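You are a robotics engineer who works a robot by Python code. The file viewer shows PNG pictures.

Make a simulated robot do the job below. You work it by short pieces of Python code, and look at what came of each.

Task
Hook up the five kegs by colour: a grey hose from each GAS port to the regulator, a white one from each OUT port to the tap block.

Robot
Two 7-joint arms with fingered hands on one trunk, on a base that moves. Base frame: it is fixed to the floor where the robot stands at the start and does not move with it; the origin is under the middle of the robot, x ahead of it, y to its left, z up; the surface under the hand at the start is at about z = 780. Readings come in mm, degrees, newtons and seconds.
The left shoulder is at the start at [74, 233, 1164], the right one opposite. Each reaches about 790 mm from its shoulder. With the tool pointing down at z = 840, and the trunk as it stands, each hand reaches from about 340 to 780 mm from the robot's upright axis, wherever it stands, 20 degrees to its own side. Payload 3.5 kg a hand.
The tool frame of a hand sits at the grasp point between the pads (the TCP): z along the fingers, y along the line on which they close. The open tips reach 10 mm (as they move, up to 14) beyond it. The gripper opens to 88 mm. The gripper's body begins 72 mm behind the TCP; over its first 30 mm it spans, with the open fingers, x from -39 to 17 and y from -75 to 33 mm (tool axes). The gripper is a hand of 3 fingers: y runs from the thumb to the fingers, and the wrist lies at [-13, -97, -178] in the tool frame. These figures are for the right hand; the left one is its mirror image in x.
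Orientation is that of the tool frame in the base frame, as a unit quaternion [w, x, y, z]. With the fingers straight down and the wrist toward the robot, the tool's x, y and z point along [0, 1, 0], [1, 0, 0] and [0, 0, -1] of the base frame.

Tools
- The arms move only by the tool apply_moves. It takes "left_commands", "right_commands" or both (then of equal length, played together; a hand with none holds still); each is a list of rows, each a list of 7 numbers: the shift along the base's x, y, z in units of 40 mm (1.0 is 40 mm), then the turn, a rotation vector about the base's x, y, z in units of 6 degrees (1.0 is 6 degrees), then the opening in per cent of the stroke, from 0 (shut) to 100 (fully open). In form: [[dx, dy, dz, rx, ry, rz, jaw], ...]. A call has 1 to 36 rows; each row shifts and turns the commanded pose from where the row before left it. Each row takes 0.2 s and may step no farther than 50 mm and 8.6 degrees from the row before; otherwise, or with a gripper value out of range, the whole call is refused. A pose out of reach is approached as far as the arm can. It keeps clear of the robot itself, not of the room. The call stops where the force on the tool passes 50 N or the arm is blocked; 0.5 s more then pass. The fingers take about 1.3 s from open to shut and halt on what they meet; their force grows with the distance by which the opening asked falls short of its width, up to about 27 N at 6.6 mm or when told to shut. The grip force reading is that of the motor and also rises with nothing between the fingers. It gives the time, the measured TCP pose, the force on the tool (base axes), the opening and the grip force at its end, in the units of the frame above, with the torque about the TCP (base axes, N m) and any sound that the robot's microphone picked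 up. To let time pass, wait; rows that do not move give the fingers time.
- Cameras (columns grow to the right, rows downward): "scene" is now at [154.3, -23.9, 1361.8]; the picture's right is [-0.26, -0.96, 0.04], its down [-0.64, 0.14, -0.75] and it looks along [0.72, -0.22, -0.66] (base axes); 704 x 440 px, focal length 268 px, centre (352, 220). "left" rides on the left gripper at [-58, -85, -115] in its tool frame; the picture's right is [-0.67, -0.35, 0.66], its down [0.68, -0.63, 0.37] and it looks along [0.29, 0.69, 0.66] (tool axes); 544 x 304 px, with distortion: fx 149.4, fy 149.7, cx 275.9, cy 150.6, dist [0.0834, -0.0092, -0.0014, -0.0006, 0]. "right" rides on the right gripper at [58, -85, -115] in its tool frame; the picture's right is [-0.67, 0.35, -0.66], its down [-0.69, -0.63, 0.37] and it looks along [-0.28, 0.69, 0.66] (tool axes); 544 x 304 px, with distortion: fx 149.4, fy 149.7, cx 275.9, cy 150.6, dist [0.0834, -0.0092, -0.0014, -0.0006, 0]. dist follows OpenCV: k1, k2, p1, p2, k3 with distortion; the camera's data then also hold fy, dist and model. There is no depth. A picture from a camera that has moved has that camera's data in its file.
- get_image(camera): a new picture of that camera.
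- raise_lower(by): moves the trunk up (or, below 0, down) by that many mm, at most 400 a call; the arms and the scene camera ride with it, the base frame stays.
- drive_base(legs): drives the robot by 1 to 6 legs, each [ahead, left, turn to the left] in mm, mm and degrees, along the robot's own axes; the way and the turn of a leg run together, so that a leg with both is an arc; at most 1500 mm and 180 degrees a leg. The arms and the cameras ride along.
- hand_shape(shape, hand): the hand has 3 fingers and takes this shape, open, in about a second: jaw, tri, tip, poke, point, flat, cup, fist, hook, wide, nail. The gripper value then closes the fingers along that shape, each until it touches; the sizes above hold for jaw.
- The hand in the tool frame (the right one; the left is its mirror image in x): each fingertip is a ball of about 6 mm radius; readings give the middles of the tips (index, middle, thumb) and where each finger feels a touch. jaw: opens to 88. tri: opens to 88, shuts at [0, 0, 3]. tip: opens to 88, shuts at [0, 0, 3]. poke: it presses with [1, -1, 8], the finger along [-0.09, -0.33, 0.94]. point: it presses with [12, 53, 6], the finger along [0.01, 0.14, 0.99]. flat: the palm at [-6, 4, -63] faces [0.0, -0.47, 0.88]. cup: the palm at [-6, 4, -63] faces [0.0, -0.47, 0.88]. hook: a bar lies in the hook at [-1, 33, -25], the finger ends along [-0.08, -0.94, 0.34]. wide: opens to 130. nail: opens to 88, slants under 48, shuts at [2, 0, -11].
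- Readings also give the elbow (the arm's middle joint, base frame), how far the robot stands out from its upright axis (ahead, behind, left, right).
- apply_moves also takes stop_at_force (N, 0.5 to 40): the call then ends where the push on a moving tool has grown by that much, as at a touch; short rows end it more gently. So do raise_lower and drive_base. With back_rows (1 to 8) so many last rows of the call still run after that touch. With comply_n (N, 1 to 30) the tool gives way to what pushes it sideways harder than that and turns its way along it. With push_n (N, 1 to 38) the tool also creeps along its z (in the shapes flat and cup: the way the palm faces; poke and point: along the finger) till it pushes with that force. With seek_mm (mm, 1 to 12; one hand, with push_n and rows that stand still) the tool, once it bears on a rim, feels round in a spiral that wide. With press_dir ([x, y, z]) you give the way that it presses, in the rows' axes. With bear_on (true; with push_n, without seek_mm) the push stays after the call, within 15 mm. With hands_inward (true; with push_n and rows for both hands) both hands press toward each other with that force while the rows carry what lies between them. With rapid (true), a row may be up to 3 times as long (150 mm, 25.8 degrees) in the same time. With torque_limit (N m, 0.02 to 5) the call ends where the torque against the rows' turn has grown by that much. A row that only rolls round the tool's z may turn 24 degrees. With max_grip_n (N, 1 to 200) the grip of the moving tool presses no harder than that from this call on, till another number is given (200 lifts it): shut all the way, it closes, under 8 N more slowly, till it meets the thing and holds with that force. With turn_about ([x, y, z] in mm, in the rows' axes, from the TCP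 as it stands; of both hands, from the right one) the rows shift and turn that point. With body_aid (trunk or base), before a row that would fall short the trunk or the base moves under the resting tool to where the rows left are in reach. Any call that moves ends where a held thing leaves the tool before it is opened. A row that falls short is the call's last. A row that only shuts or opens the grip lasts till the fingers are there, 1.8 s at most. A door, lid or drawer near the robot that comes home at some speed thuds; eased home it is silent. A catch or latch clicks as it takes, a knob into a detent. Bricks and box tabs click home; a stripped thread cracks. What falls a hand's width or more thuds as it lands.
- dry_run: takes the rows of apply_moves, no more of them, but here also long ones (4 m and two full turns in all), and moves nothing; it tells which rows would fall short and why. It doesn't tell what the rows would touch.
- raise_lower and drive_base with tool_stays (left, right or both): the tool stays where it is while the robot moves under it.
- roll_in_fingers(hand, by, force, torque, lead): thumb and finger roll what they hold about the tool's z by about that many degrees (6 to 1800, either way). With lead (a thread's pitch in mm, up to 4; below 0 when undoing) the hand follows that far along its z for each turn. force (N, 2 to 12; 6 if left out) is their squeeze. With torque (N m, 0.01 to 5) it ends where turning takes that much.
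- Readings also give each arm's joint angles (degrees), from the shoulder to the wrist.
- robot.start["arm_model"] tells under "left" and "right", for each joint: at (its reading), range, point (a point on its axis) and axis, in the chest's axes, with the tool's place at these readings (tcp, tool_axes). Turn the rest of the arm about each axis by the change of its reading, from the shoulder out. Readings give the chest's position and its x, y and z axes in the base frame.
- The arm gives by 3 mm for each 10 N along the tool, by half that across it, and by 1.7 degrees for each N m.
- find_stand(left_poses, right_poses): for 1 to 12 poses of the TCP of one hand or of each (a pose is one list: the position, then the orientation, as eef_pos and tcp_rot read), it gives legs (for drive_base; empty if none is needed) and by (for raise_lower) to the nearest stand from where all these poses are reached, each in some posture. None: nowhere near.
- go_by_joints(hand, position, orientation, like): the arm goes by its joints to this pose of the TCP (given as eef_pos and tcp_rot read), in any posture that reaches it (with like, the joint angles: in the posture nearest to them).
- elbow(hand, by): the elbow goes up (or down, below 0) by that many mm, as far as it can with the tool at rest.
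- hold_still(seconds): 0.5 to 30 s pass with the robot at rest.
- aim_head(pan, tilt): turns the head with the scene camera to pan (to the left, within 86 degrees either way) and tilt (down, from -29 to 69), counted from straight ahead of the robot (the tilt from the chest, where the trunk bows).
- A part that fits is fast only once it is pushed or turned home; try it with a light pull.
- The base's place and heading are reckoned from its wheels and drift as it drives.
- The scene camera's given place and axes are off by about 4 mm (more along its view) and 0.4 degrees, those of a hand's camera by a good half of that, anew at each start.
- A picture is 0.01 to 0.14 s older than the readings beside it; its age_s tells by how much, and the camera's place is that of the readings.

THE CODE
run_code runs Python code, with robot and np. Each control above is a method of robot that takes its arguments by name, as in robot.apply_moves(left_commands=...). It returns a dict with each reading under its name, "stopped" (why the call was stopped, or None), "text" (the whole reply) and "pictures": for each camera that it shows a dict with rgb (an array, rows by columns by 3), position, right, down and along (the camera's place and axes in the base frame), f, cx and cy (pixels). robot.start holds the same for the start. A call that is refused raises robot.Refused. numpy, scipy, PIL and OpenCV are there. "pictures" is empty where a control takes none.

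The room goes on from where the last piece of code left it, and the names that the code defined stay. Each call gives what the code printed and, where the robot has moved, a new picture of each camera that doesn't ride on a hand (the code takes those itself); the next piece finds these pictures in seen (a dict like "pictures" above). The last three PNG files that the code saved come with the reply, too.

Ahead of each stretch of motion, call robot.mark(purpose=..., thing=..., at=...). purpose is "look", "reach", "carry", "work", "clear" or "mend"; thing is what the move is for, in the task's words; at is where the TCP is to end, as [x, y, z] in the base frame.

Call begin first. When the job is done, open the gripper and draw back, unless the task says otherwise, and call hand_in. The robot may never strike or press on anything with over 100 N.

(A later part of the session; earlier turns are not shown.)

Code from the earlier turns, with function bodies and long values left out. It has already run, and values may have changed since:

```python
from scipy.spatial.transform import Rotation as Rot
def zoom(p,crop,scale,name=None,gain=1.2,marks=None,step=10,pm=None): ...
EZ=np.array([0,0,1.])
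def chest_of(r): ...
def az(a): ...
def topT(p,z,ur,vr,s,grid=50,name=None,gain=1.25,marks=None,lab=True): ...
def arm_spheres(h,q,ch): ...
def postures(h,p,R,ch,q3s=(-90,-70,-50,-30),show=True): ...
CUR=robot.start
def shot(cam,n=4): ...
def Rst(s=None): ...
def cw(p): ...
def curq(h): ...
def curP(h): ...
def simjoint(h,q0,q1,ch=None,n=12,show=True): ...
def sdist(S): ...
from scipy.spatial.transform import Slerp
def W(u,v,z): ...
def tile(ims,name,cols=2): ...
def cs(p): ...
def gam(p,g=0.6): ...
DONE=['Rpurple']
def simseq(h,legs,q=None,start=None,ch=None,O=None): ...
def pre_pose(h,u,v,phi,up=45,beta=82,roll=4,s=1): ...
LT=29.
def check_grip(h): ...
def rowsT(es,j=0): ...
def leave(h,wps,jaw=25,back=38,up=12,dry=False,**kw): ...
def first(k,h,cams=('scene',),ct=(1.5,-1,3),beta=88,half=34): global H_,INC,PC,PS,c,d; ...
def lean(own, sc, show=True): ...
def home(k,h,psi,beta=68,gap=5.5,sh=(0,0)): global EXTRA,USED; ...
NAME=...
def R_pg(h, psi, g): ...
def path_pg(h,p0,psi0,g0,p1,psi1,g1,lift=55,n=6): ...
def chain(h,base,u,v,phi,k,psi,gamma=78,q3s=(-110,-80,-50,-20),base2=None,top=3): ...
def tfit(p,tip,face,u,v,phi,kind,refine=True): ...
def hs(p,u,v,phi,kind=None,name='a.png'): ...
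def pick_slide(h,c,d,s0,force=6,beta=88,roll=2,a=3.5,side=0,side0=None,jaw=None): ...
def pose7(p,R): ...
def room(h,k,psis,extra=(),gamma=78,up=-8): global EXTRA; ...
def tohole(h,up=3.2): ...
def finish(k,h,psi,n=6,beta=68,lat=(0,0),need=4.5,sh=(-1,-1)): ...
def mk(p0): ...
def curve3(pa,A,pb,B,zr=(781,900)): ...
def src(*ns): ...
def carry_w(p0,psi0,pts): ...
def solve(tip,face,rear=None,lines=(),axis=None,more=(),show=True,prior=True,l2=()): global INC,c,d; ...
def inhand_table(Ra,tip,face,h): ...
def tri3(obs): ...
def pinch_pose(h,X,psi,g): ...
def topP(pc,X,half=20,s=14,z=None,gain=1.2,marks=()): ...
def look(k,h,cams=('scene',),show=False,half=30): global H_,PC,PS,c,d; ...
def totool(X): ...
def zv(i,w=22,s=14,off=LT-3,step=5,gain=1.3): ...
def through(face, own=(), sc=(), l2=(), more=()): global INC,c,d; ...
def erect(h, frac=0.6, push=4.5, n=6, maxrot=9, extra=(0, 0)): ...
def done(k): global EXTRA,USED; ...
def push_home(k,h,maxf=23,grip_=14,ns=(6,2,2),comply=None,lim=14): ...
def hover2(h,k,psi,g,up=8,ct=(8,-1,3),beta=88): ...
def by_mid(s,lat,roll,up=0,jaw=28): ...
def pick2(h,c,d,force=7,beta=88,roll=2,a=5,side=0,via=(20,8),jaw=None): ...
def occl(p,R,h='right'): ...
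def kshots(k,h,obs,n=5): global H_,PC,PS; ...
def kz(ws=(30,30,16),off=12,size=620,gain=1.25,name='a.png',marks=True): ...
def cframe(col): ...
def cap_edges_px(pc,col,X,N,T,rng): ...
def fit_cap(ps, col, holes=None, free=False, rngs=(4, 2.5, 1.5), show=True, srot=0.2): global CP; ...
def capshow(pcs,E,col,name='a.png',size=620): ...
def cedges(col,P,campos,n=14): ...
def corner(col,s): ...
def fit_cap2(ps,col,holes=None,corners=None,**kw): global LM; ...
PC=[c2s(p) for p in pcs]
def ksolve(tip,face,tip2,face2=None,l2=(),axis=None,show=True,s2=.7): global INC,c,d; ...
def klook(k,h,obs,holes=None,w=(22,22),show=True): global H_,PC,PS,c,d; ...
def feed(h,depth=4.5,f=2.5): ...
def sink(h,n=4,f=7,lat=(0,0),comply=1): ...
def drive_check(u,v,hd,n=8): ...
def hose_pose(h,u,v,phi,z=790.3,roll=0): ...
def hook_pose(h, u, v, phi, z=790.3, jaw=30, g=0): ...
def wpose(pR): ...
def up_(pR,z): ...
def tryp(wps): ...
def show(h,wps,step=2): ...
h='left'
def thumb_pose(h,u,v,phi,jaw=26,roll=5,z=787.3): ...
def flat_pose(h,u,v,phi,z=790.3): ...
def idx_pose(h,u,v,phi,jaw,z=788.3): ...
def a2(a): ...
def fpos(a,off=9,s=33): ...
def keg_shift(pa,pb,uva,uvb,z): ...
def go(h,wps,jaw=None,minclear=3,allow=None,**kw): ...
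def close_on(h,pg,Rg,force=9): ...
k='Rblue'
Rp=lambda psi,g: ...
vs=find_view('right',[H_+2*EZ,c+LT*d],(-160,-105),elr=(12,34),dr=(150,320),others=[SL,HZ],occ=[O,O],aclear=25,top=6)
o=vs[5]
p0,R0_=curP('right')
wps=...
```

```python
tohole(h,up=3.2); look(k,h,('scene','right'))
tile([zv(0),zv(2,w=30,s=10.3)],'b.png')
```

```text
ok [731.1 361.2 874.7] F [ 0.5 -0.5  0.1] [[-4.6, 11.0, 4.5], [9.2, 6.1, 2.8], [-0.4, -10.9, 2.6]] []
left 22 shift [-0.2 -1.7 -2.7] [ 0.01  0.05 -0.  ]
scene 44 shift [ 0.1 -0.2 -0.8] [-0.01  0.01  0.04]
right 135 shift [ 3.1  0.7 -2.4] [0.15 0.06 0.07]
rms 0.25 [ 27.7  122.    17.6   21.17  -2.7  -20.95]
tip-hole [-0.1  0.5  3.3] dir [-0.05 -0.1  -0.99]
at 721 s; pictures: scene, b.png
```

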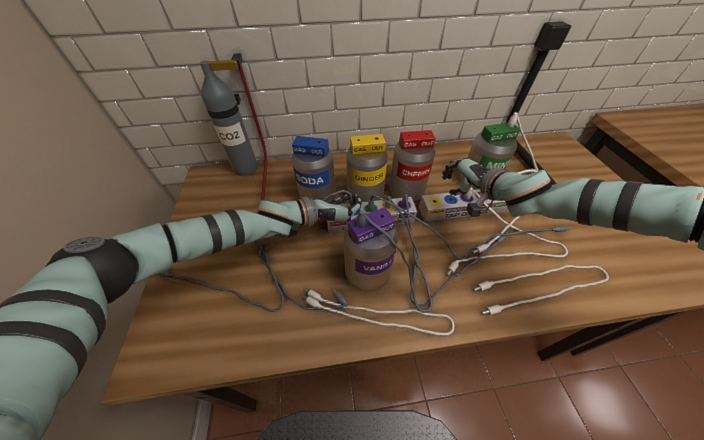

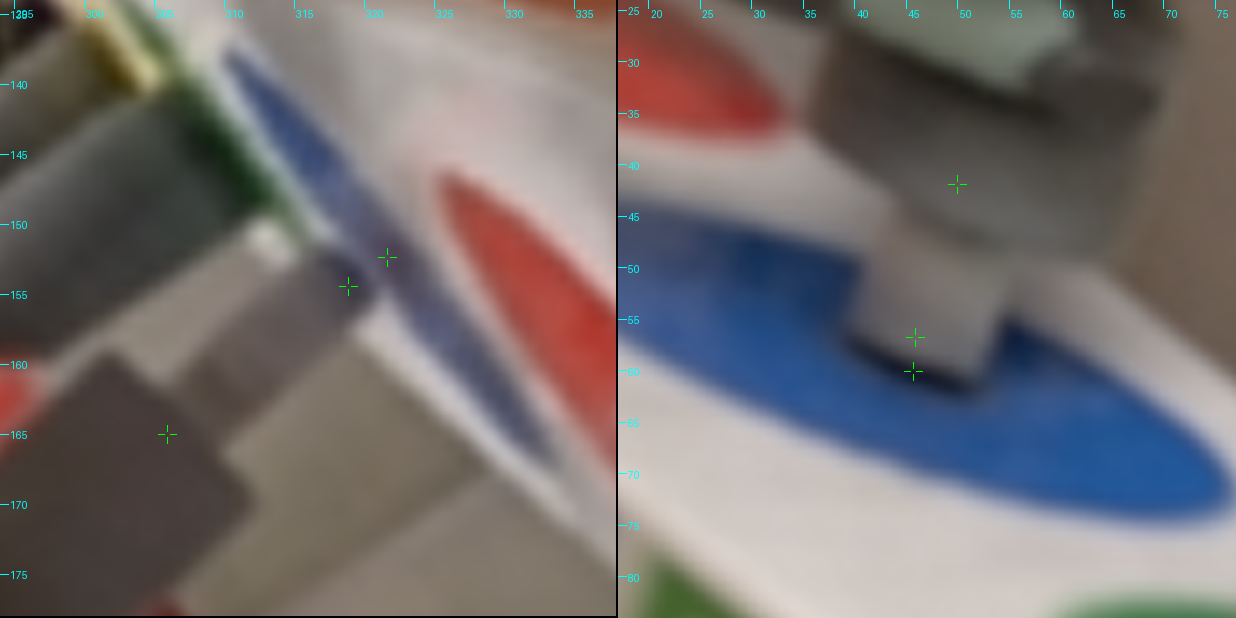

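```python
solve((318.8,154.4),(306.3,164.8),more=[(PC[2],LT,(46.0,57),.8),(PC[2],13,(50.8,42.3),1.2)],show=False)
robot.mark(purpose='work',thing='feed the plug into the port '+NAME[k],at=[float(x) for x in curP(h)[0]-8*EZ])
feed(h); look(k,h,('scene','right'))
tile([zv(0),zv(2,w=30,s=10.3)],'b.png')
```

```text
res [ 0.2 -0.2 -0.4  0.4  0.   0.1 -0.2  0.1] tip sd [0.3 0.5 0.3]
beta 77 dir [-0.06 -0.09 -0.99] tip-hole [-0.1  0.3  3.2] body-hole [ 1.7  2.9 32. ]
stopped [ 0.8 -1.8 -4.9] depth by kinematics 1.7 [-0.9 -0.3 -0.3] [[-4.5, 10.1, 4.1], [9.2, 6.1, 2.8], [0.5, -10.9, 2.9]] []
left 14 shift [ 0.1 -0.  -2.6] [ 0.01 -0.    0.02]
scene 44 shift [-0.  -0.1 -0.7] [0.   0.01 0.02]
right 129 shift [ 3.2  0.7 -2.6] [0.16 0.06 0.08]
rms 0.24 [ 27.7  122.    17.6   21.17  -2.7  -20.95]
tip-hole [-0.4  0.9 -2.4] dir [-0.06 -0.09 -0.99]
at 723 s; pictures: scene, b.png
```

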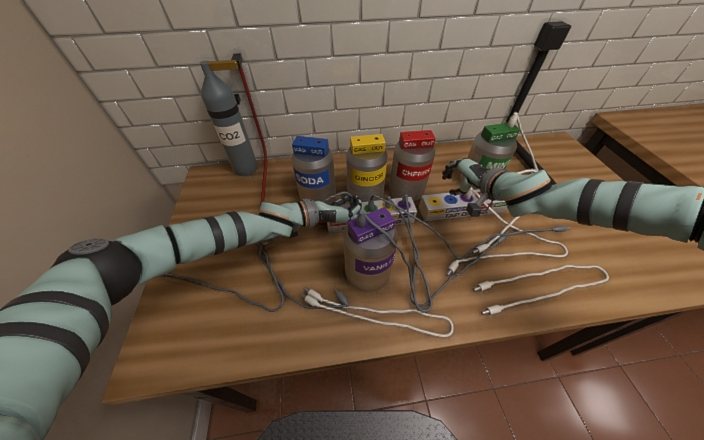

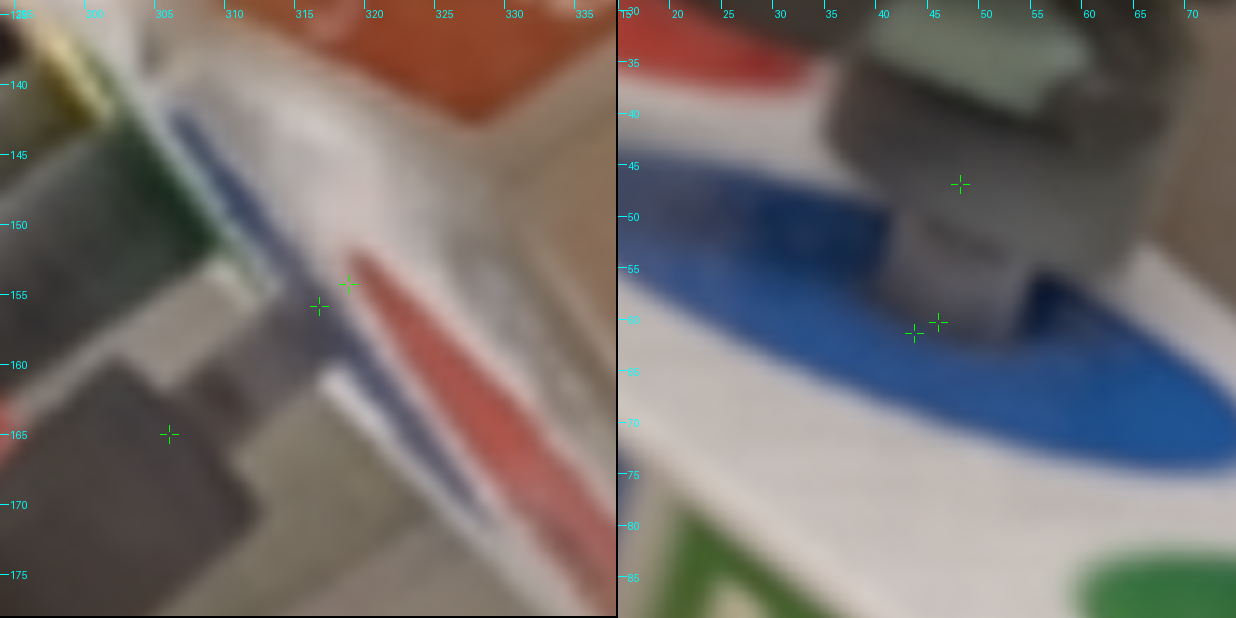

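```python
dep=through((306.6,165),own=[(296,174.5)],more=[(PC[2],13,(50.3,48),1.2)])
erect(h,frac=.7,push=4); z=sink(h); look(k,h,('scene','right'))
tile([zv(0,off=15),zv(2,w=30,s=10.3,off=15)],'b.png')
```

```text
res [-0.   0.1 -0.1  0.2  0. ] tip sd [0.4 0.5 0.5]
depth 2.6 dir [-0.08 -0.1  -0.99] shift to stand upright [-3.4 -4.2]
None asked [-3.5 -4.3  0. ] got [-2.8 -4.6 -2.3] [-0.5 -0.1  3.2] [[-4.5, 10.1, 4.1], [9.9, 6.3, 3.1], [0.5, -10.9, 2.9]] []
free [ 0.4  0.5 -5. ] [-1.3 -0.4  5.2] [[-4.5, 10.1, 4.1], [10.1, 4.6, 2.6], [1.6, -11.7, 2.8]] []
left 18 shift [ 0.  -0.7 -2.9] [ 0.03 -0.02  0.  ]
scene 44 shift [-1.   0.4 -0.1] [-0.03  0.03  0.07]
right 122 shift [ 2.1 -0.5 -1.1] [0.2  0.1  0.14]
rms 0.25 [ 27.7  122.    17.6   21.17  -2.7  -20.95]
tip-hole [-1.6 -1.7 -9.4] dir [-0.03 -0.03 -1.  ]
at 726 s; pictures: scene, b.png
```

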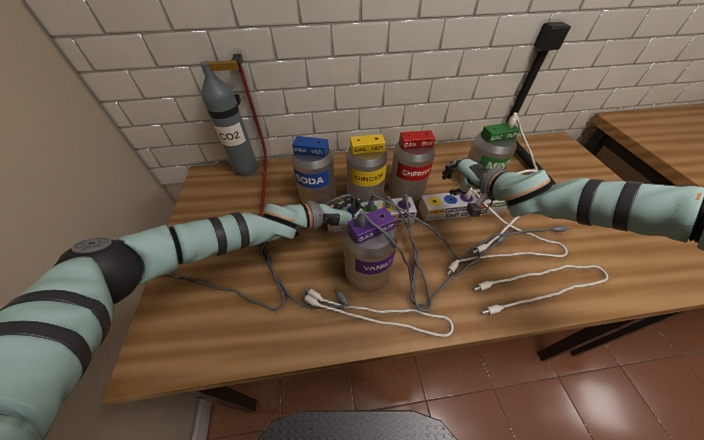

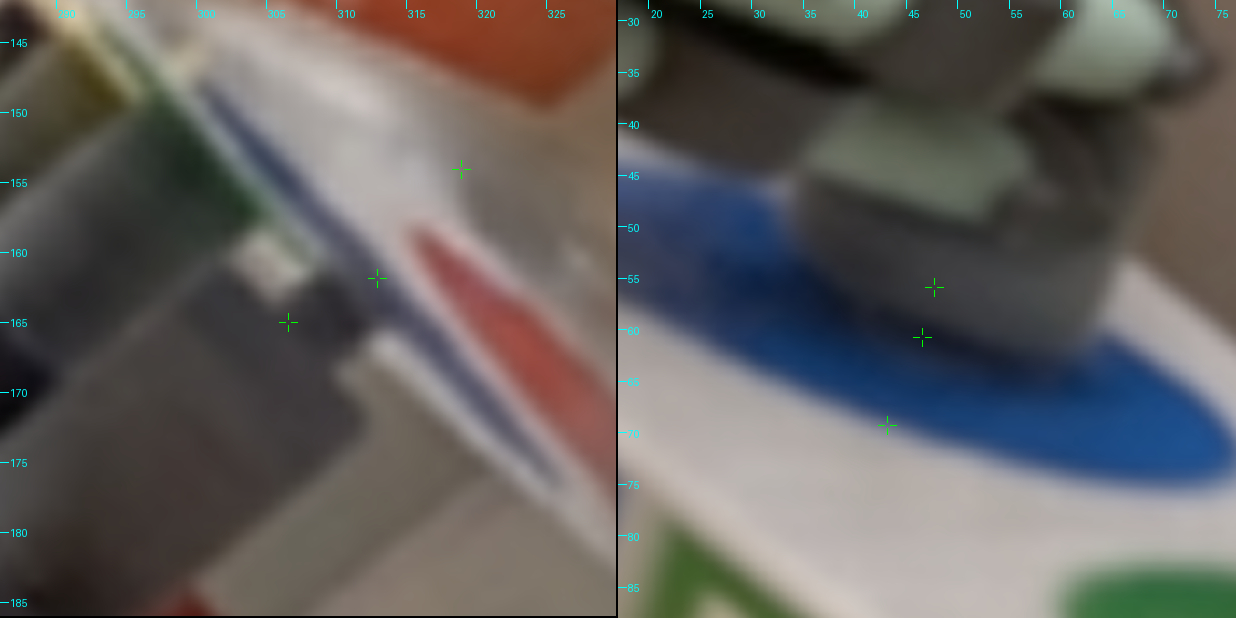

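```python
print(sdist(arm_spheres(h,curq(h),chest_of(CUR))[0]))
ok=push_home(k,h,maxf=27,comply=1.5); print(ok)
look(k,h,('scene','right'))
tile([zv(0,off=15),zv(2,w=30,s=10.3,off=15)],'b.png')
```

```text
(10, 'purple', 5)
False F [ 0.84  0.31 13.1 ] moved [-0.64 -0.87 -5.7 ] ['heard: snap'] [[-4.9, 9.0, 4.2], [8.8, 4.7, 3.4], [2.9, -11.5, 3.1]]
True
left 17 shift [ 2.3  0.  -2.1] [ 0.05 -0.04 -0.01]
scene 49 shift [ 0.2 -0.1 -0.5] [ 0.05 -0.02 -0.04]
right 121 shift [ 1.9 -0.7 -1.2] [0.2  0.02 0.14]
rms 0.25 [ 27.7  122.    17.6   21.17  -2.7  -20.95]
tip-hole [ -1.6  -2.8 -16.5] dir [-0.02 -0.03 -1.  ]
at 728 s; pictures: scene, b.png
```

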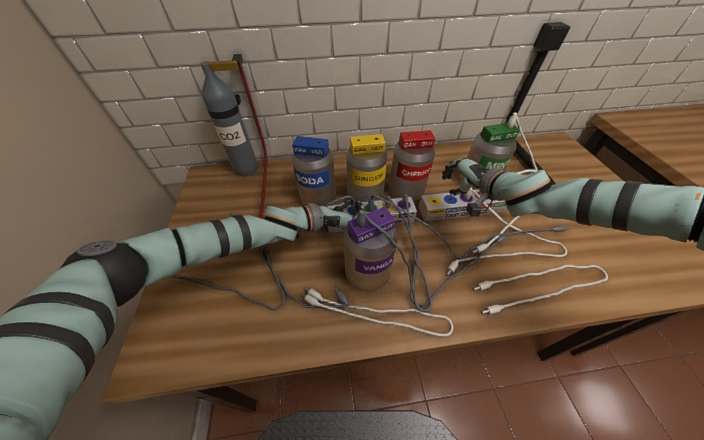

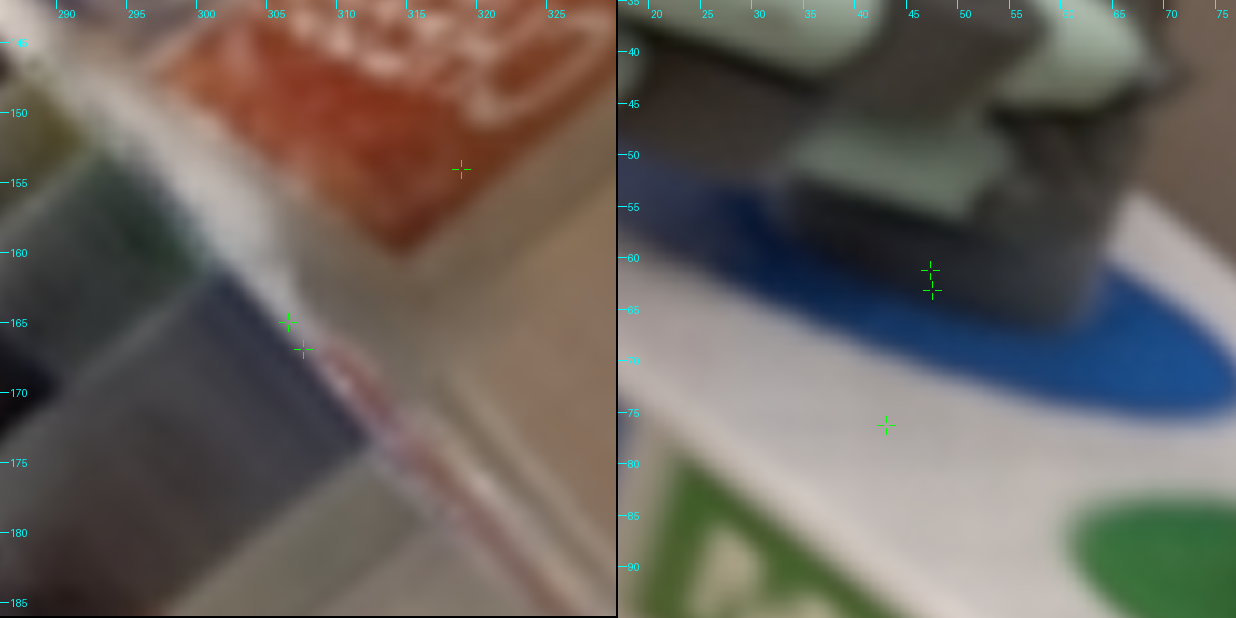

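```python
print(DONE); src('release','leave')
zoom(gam(cs(PS[0]),.8),(130,0,544,304),3.4,step=0,name='a.png'); zoom(cs(PS[1]),(230,160,400,330),6,step=0,name='b.png')
```

```text
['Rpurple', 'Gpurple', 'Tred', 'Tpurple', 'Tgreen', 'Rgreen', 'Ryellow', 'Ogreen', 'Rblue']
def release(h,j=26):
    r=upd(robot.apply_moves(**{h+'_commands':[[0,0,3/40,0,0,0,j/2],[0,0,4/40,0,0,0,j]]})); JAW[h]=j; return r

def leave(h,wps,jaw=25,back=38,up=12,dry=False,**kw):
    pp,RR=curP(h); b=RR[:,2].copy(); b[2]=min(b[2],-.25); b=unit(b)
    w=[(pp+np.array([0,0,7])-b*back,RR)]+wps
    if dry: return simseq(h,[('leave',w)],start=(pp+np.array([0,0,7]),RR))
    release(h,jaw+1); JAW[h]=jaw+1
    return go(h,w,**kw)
at 728 s; pictures: a.png, b.png
```

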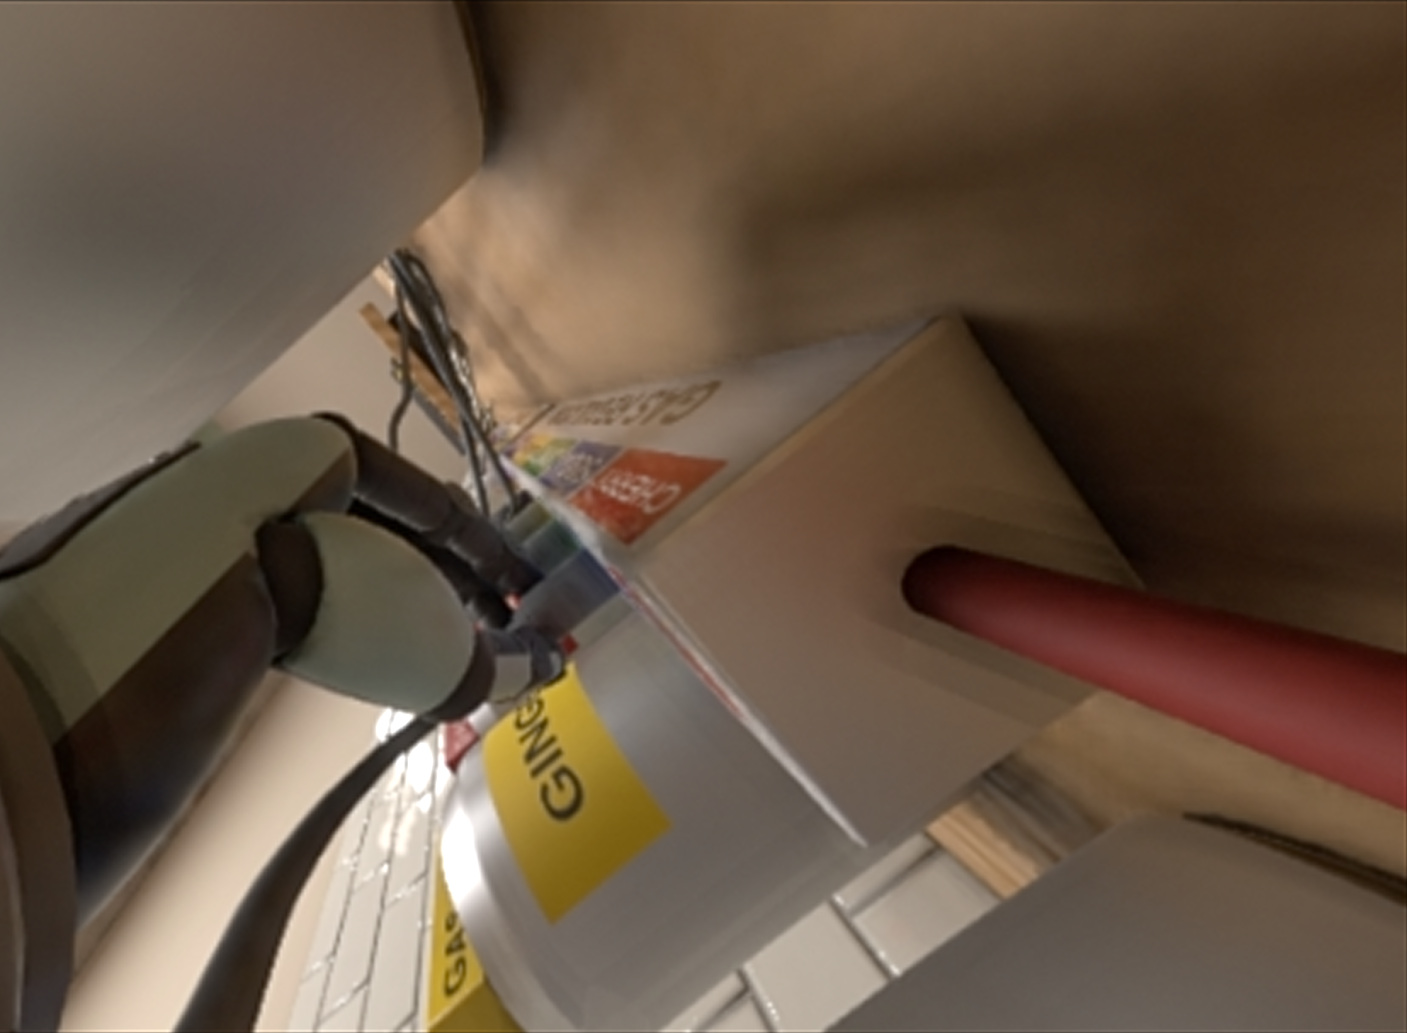

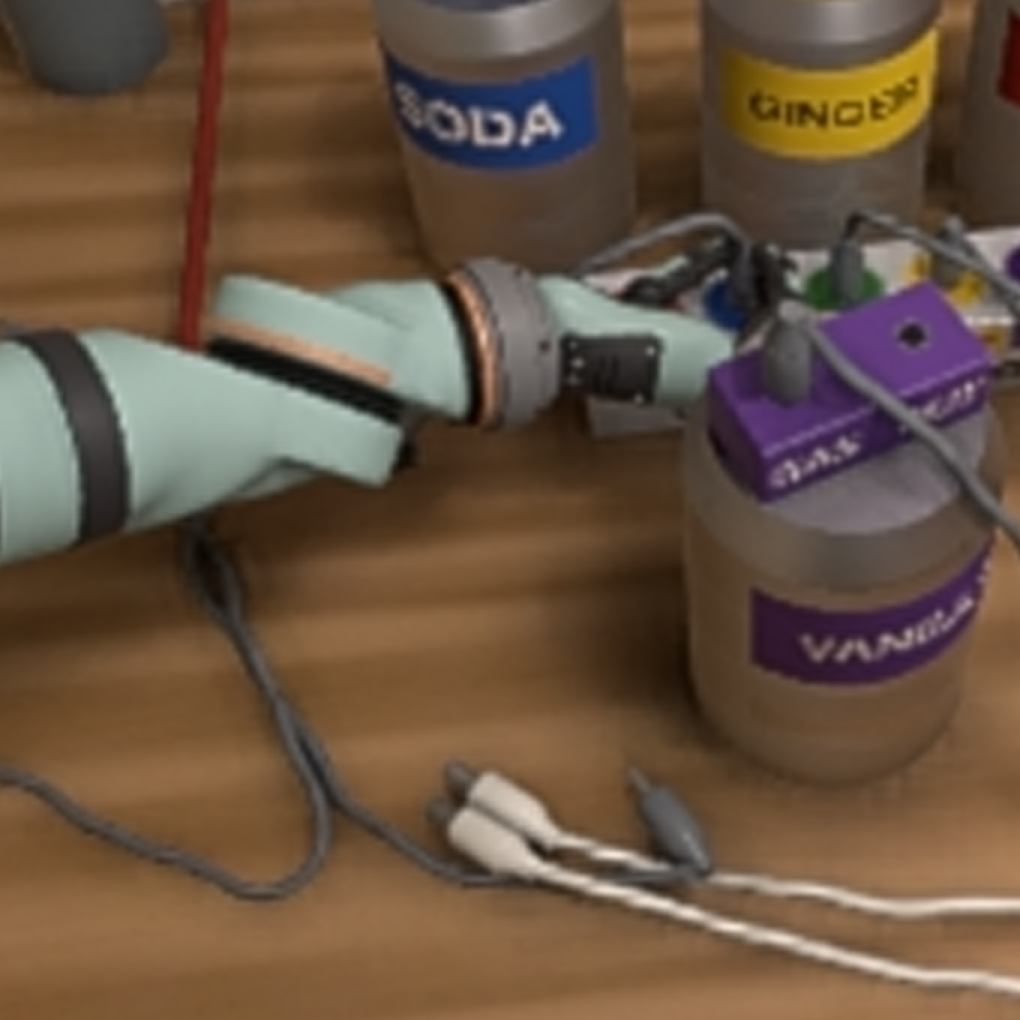

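```python
wps=[(W(675,450,890),Rp(-24,66))]
leave(h,wps,dry=True)
robot.mark(purpose='clear',thing='grey plug in the regulator, blue port',at=[float(x) for x in wps[-1][0]])
leave(h,wps,vmax=22)
p=shot('scene'); pl=shot('left')
zoom(cs(p),(140,170,420,400),4,step=0,name='a.png'); zoom(gam(cs(pl),.8),(130,0,544,304),3,step=0,name='b.png')
```

```text
leave 5 {'qend': array([ 58.,  58., -70., 103.,  27.,  -5., -30.]), 'err': 0.0, 'marg': 41, 'clear': (6, 'purple', 1)}
t 730.6 stop=None | T [673.9 451.3 889.1] F [-0.7 -0.4 -0.1] w 24.6 gf 0.0 q [ 57  59 -70 105  25  -6 -29] || left joints allow a turn about the tool's z of: [140.0, -100.0]
at 731 s; pictures: scene, a.png, b.png
```

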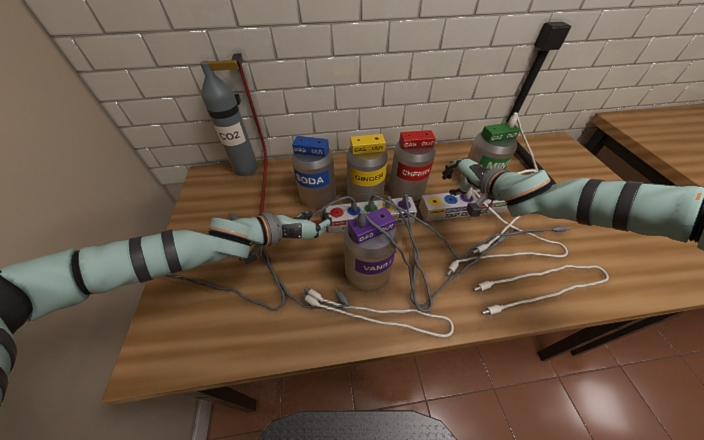

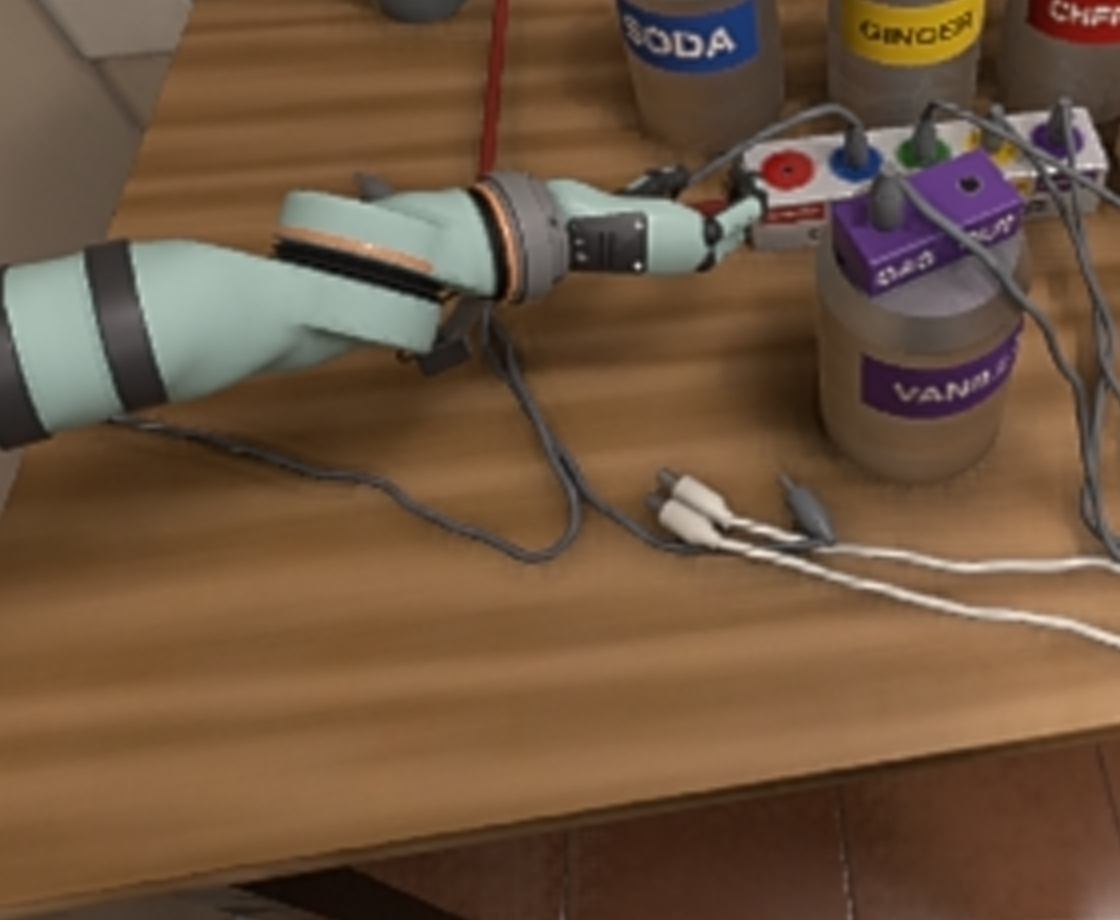

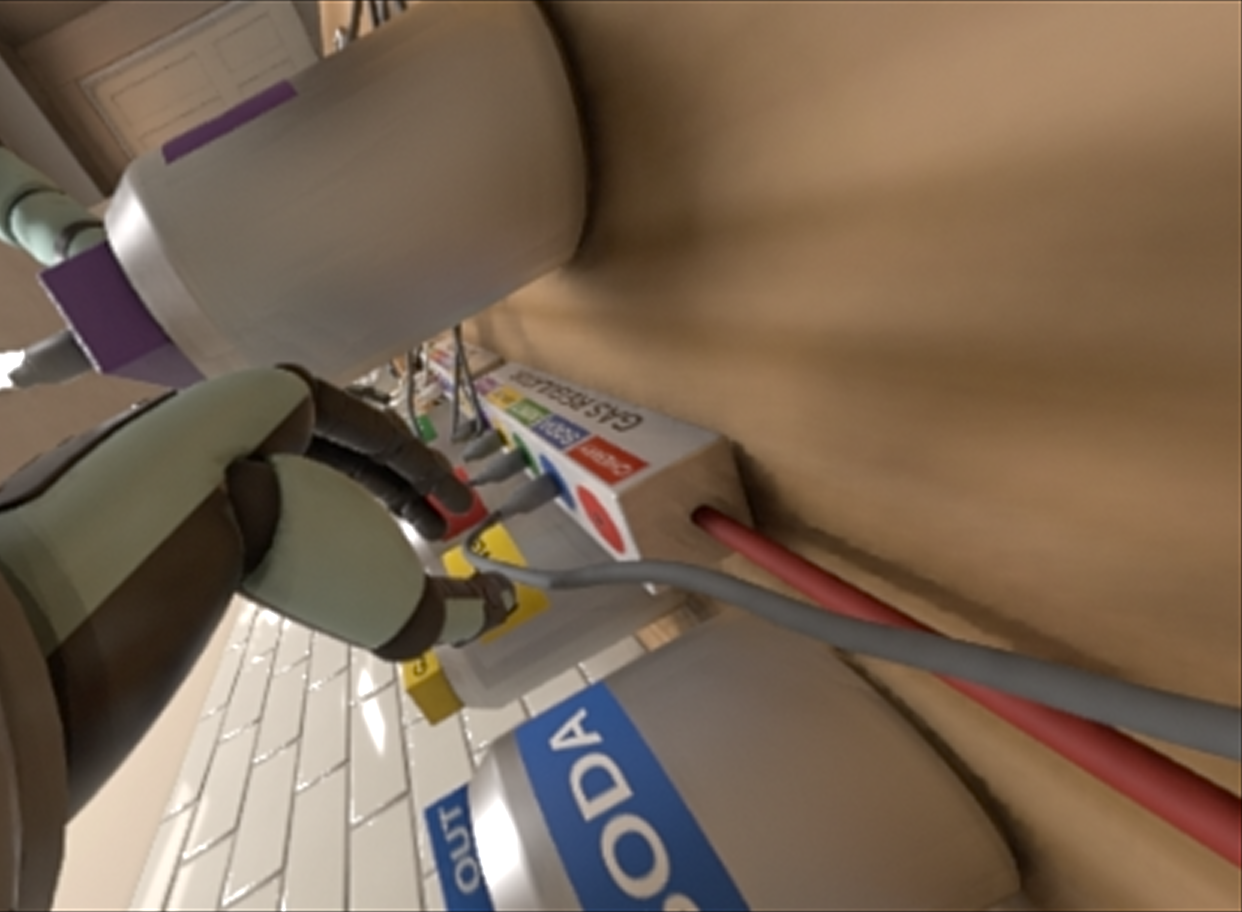

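```python
k='Rred'; ch=chest_of(CUR)
for phi in (45,60,75): chain('left',(115,440,-8),630,826,phi,k,-22,q3s=(-60,-80,-100,-120),top=3)
pp=pre_pose(h,630,826,57,up=34,beta=88,roll=2)
for q in postures(h,pp[0],pp[1],ch,q3s=(-120,-100,-85,-70)):
    if q[5]>0: print('      ',simjoint(h,curq(h),q,show=False))
```

```text
left (115, 440, -8) (630, 826, 45) Rred -22 4
    m32 113 [77, 64, -100, 74, -125, 109, -46] [46, 37, -51, 86, -80, 6, 46] (27, 'reg', 0)
    m27 113 [88, 61, -120, 73, -108, 97, -41] [49, 40, -57, 86, -28, 2, 1] (27, 'reg', 0)
    m20 113 [66, 64, -80, 74, -143, 123, -54] [30, 7, -8, 85, -124, 49, 27] (27, 'reg', 0)
left (115, 440, -8) (630, 826, 60) Rred -22 4
    m36 98 [77, 62, -100, 65, -117, 112, -41] [47, 38, -53, 86, -74, 5, 42] (22, 'lwall', 16)
    m27 98 [86, 59, -120, 65, -99, 101, -38] [49, 40, -58, 86, -27, 2, 0] (26, 'lwall', 16)
    m24 98 [66, 62, -80, 65, -137, 125, -48] [30, 11, -13, 85, -120, 44, 31] (27, 'reg', 0)
left (115, 440, -8) (630, 826, 75) Rred -22 4
    m40 83 [76, 60, -100, 57, -110, 115, -36] [47, 39, -54, 86, -69, 4, 38] (12, 'lwall', 16)
    m28 83 [67, 60, -80, 57, -130, 126, -41] [32, 16, -19, 85, -114, 38, 36] (27, 'lwall', 16)
    m27 83 [85, 57, -120, 57, -91, 104, -34] [49, 40, -58, 86, -26, 2, -1] (20, 'lwall', 16)
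    [  90.   59. -120.   65. -103.  107.  -43.] m27 elbow [ 484.  795. 1169.] clear 55 table 2
    [  90.   59. -120.   65.  145. -107. -155.] m17 elbow [ 484.  795. 1169.] clear 55 table 2
    [  80.   62. -100.   66. -122.  119.  -47.] m41 elbow [ 471.  816. 1142.] clear 55 table 2
    [  80.   62. -100.   66.  139. -119. -146.] m25 elbow [ 471.  816. 1142.] clear 55 table 2
    [  72.   62.  -85.   66. -137.  130.  -53.] m26 elbow [ 462.  826. 1118.] clear 53 lwall 16
    [  72.   62.  -85.   66.  136. -130. -139.] m27 elbow [ 462.  826. 1118.] clear 53 lwall 16
    [  64.   61.  -70.   66. -155.  141.  -62.] m9 elbow [ 453.  831. 1093.] clear 48 lwall 16
    [  64.   61.  -70.   66.  135. -141. -132.] m22 elbow [ 453.  831. 1093.] clear 48 lwall 16
       (np.float64(92.46386061679311), np.float64(48.304287975298166), (-7, 'table', 0))
       (np.float64(77.95407433006666), np.float64(37.56627084399952), (3, 'table', 0))
       (np.float64(70.73162281852218), np.float64(32.41021900767066), (8, 'table', 0))
       (np.float64(65.53541811310517), np.float64(29.056616397153675), (11, 'table', 0))
at 731 s; pictures: none, as the robot has not moved
```

```python
wps=[(W(655,590,890),Rp(-50,40)),(W(635,740,860),Rp(-95,14)),pp]
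show(h,wps,2); go(h,wps,dry=True)
```

```text
0 [674. 451. 889.] [ 58.  58. -71. 104.  25.  -5. -29.] 0.0 (36, 'purple', 1) elbow [ 439.  844. 1061.]
2 [669. 485. 889.] [ 77.  66. -94. 102.  28.  11. -27.] 0.0 (45, 'lwall', 16) elbow [ 455.  847. 1140.]
4 [662. 541. 890.] [  99.   66. -124.   95.   13.   37.  -18.] 0.0 (66, 'lwall', 16) elbow [ 465.  826. 1215.]
6 [654. 595. 888.] [ 105.   63. -136.   84.   -4.   62.  -15.] 0.0 (83, 'lwall', 16) elbow [ 472.  809. 1233.]
8 [648. 640. 880.] [ 105.   58. -141.   73.  -18.   80.  -22.] 0.0 (101, 'lwall', 16) elbow [ 481.  791. 1230.]
10 [643. 683. 872.] [ 104.   54. -145.   64.  -32.   94.  -32.] 0.0 (99, 'table', 0) elbow [ 491.  773. 1220.]
12 [637. 726. 862.] [ 102.   51. -145.   58.  -47.  104.  -41.] 0.0 (92, 'table', 0) elbow [ 497.  764. 1206.]
14 [633. 766. 849.] [ 100.   50. -145.   57.  -60.  104.  -46.] 0.0 (79, 'table', 0) elbow [ 500.  760. 1198.]
16 [630. 805. 833.] [ 100.   51. -145.   62.  -72.   97.  -45.] 0.0 (64, 'table', 2) elbow [ 499.  763. 1197.]
18 [629. 825. 824.] [ 100.   51. -145.   65.  -78.   93.  -43.] 0.0 (55, 'table', 2) elbow [ 498.  767. 1196.]
18 rows {'qend': array([ 100.,   51., -145.,   65.,  -78.,   93.,  -43.]), 'err': 0.0, 'marg': 2, 'clear': (36, 'purple', 1)} every row is in reach
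at 731 s; pictures: scene
```

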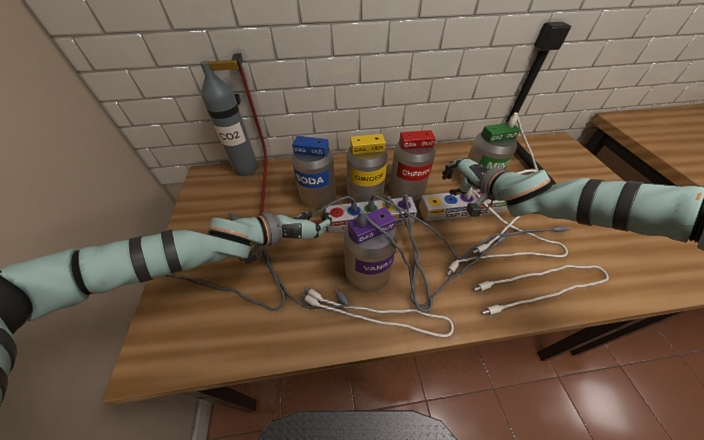

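```python
robot.mark(purpose='reach',thing='grey hose plug (for the cherry gas line)',at=[float(x) for x in pp[0]-34*EZ])
go(h,wps,jaw=26)
pl=shot('left'); hs(pl,630,826,57,name='a.png'); p=shot('scene'); topT(cw(p),786,(380,900),(300,880),2,grid=25,name='b.png')
```

```text
t 734.6 stop=None | T [629.4 825.  824.8] F [-0.9  0.2  1. ] w 24.5 gf 0.0 q [  93   59 -126   67  -98  103  -41] || left joints allow a turn about the tool's z of: [310.0, -180.0]
at 735 s; pictures: scene, a.png, b.png
```

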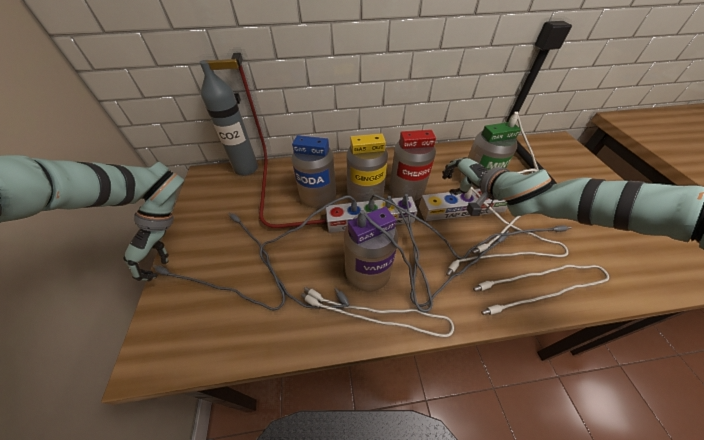

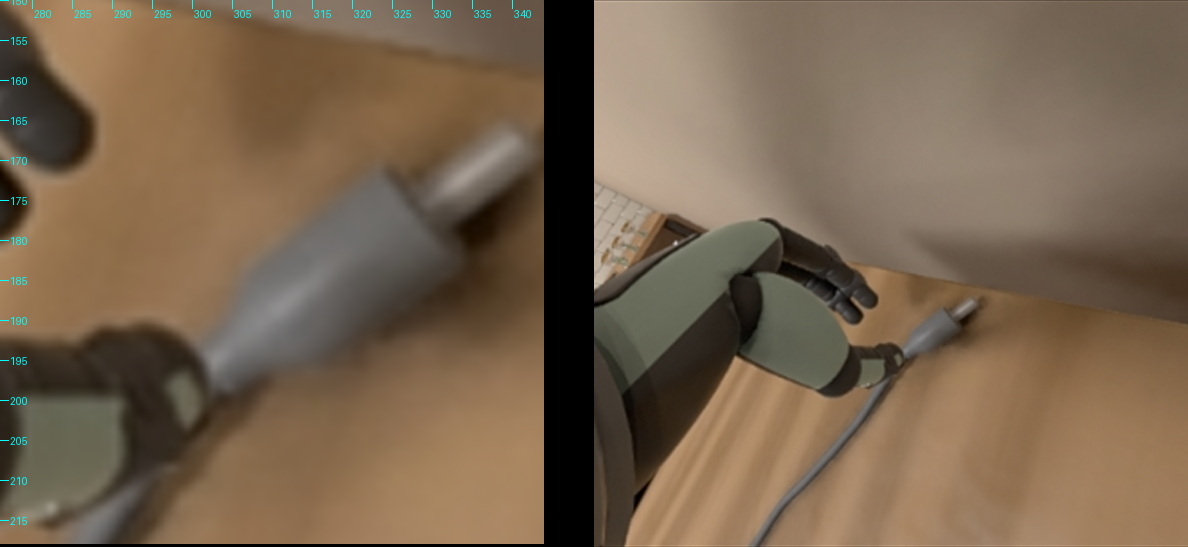

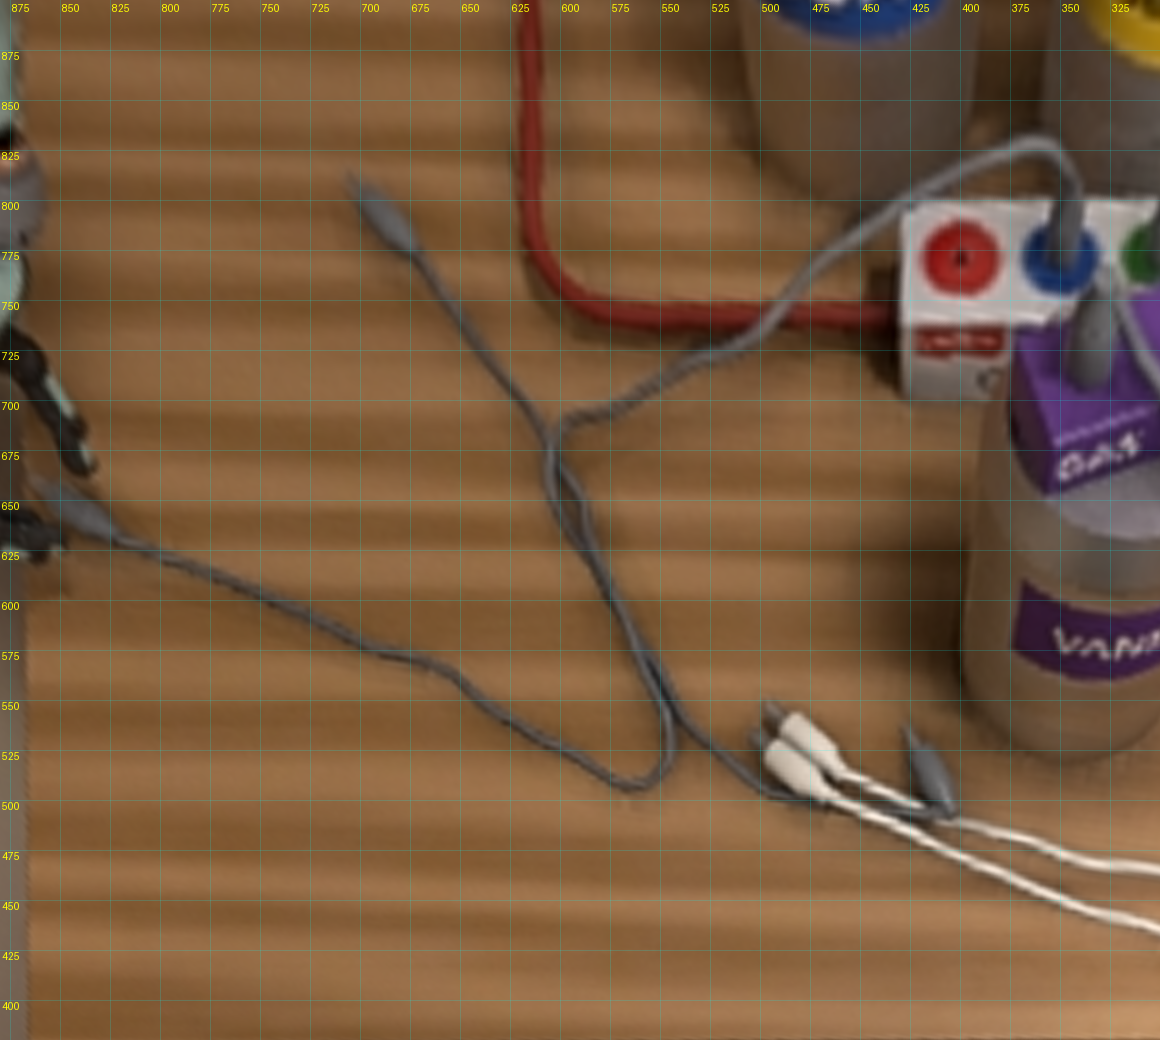

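```python
c,d=tfit(pl,(340.3,168),(327.3,177.8),643,838,55,'g')
pg,Rg=pick2(h,c,d,a=11,via=(18,7),force=9)
pl=shot('left',8); zoom(gam(cs(pl),.8),(262,140,332,210),11,step=5,name='a.png')
```

```text
res [-0.2  0.2  0.3 -0.2]
[643.3 834.8 787.8] (55.8, 0.0)
fit [(43, 0.52)] sd [0.5 0.4 0.7 1.6 1.4]
plug [643.6 836.3 787.9] (51.9, 0.0)
t 735.8 stop=None | T [639.  827.2 797.3] F [ 0.5  0.5 -0.1] w 24.5 gf 0.0 q [  89   55 -126   62  -98  100  -44] || left joints allow a turn about the tool's z of: [110.0, -200.0]
t 737.4 stop=stopped in row 6 (left hand): the force on the tool changed by as much as was asked; the commanded pose now lies on the row's line, as far along as the tool got | T [638.6 829.9 791.1] F [-0.1  0.7 -0.5] w 24.5 gf 0.0 q [  88   55 -126   62  -98   99  -44] || left joints allow a turn about the tool's z of: [110.0, -200.0] ; stopped in row 6 (left hand): the force on the tool changed by as much as was asked; the commanded pose now lies on the row's line, as far along as the tool got
off [0.94 0.44 0.63]
t 739.1 stop=None | T [637.5 830.2 790.7] F [1.2 0.  1.9] w 9.8 gf 9.2 q [  88   55 -126   62  -98   99  -44] || left_mean force: [0.59, -0.84, 2.87] ; left_touch: [[-5.3, 7.0, 1.8], [8.3, 4.0, 3.2], [-0.4, -8.3, 3.6]] ; right_mean force: [0.17, -0.16, -0.01] ; left joints allow a turn about the tool's z of: [110.0, -200.0]
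off [-0.15  0.79  0.23] [[-4.4, 11.0, 2.7], [9.2, 8.6, 3.2], [-0.3, -12.0, 2.4]]
at 739 s; pictures: scene, a.png
```

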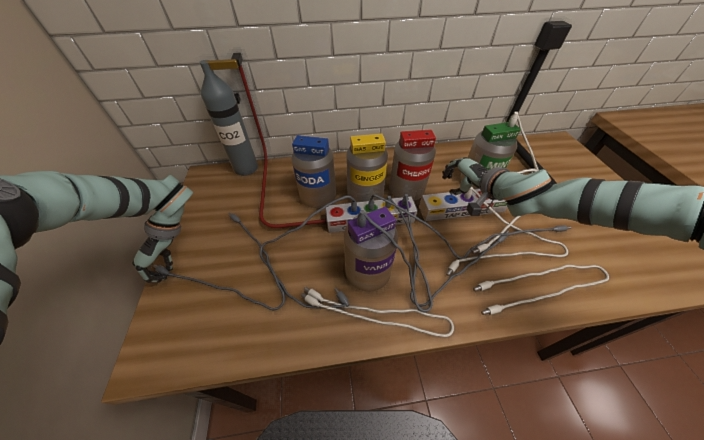

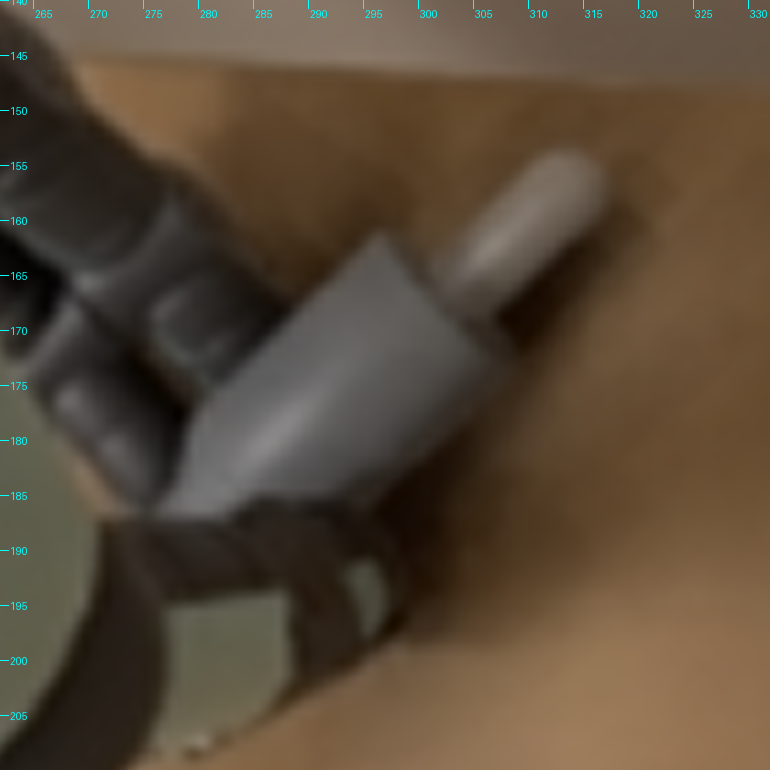

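```python
check_grip(h); P,R=curP(h); hv=hover2(h,k,-22,77,ct=(8.5,0,3),up=9)
w1=[(P+22*EZ+Rst().T@az(-110)*10,R),(W(632,760,850),Rp(-105,10)),(W(645,640,885),Rp(-62,34)),(W(660,520,892),Rp(-34,58))]
w2=[(W(678,450,886),Rp(-24,72)),(hv[0]+Rst().T@az(165)*28+1*EZ,hv[1]),hv]
simseq(h,[('a',w1),('b',w2)])
robot.mark(purpose='carry',thing='grey hose plug to the regulator, red port',at=[float(x) for x in hv[0]])
go(h,w1,vmax=28); print(CUR['left_fingertips'])
p=shot('scene'); pl=shot('left')
zoom(cs(p),(140,170,420,400),4,step=0,name='a.png'); zoom(gam(cs(pl),.8),(130,0,544,304),3,step=0,name='b.png')
```

```text
a 17 {'qend': array([ 64.,  71., -79., 102., -23.,  21.,  14.]), 'err': 0.0, 'marg': 21, 'clear': (12, 'lwall', 16)}
b 6 {'qend': array([ 53.,  40., -60.,  84., -28.,   2.,   4.]), 'err': 0.0, 'marg': 40, 'clear': (16, 'lwall', 16)}
t 743.7 stop=None | T [659.3 518.9 891.4] F [-0.4  0.5  0. ] w 10.0 gf 8.8 q [ 65  71 -79 103 -25  20  16] || left_touch: [[-4.6, 7.6, 3.1], [8.1, 4.0, 3.2], [-0.8, -8.2, 1.4]] ; left joints allow a turn about the tool's z of: [80.0, -130.0]
[[-4.9, 10.0, 2.7], [9.7, 7.9, 2.5], [-0.3, -12.0, 2.4]]
at 744 s; pictures: scene, a.png, b.png
```

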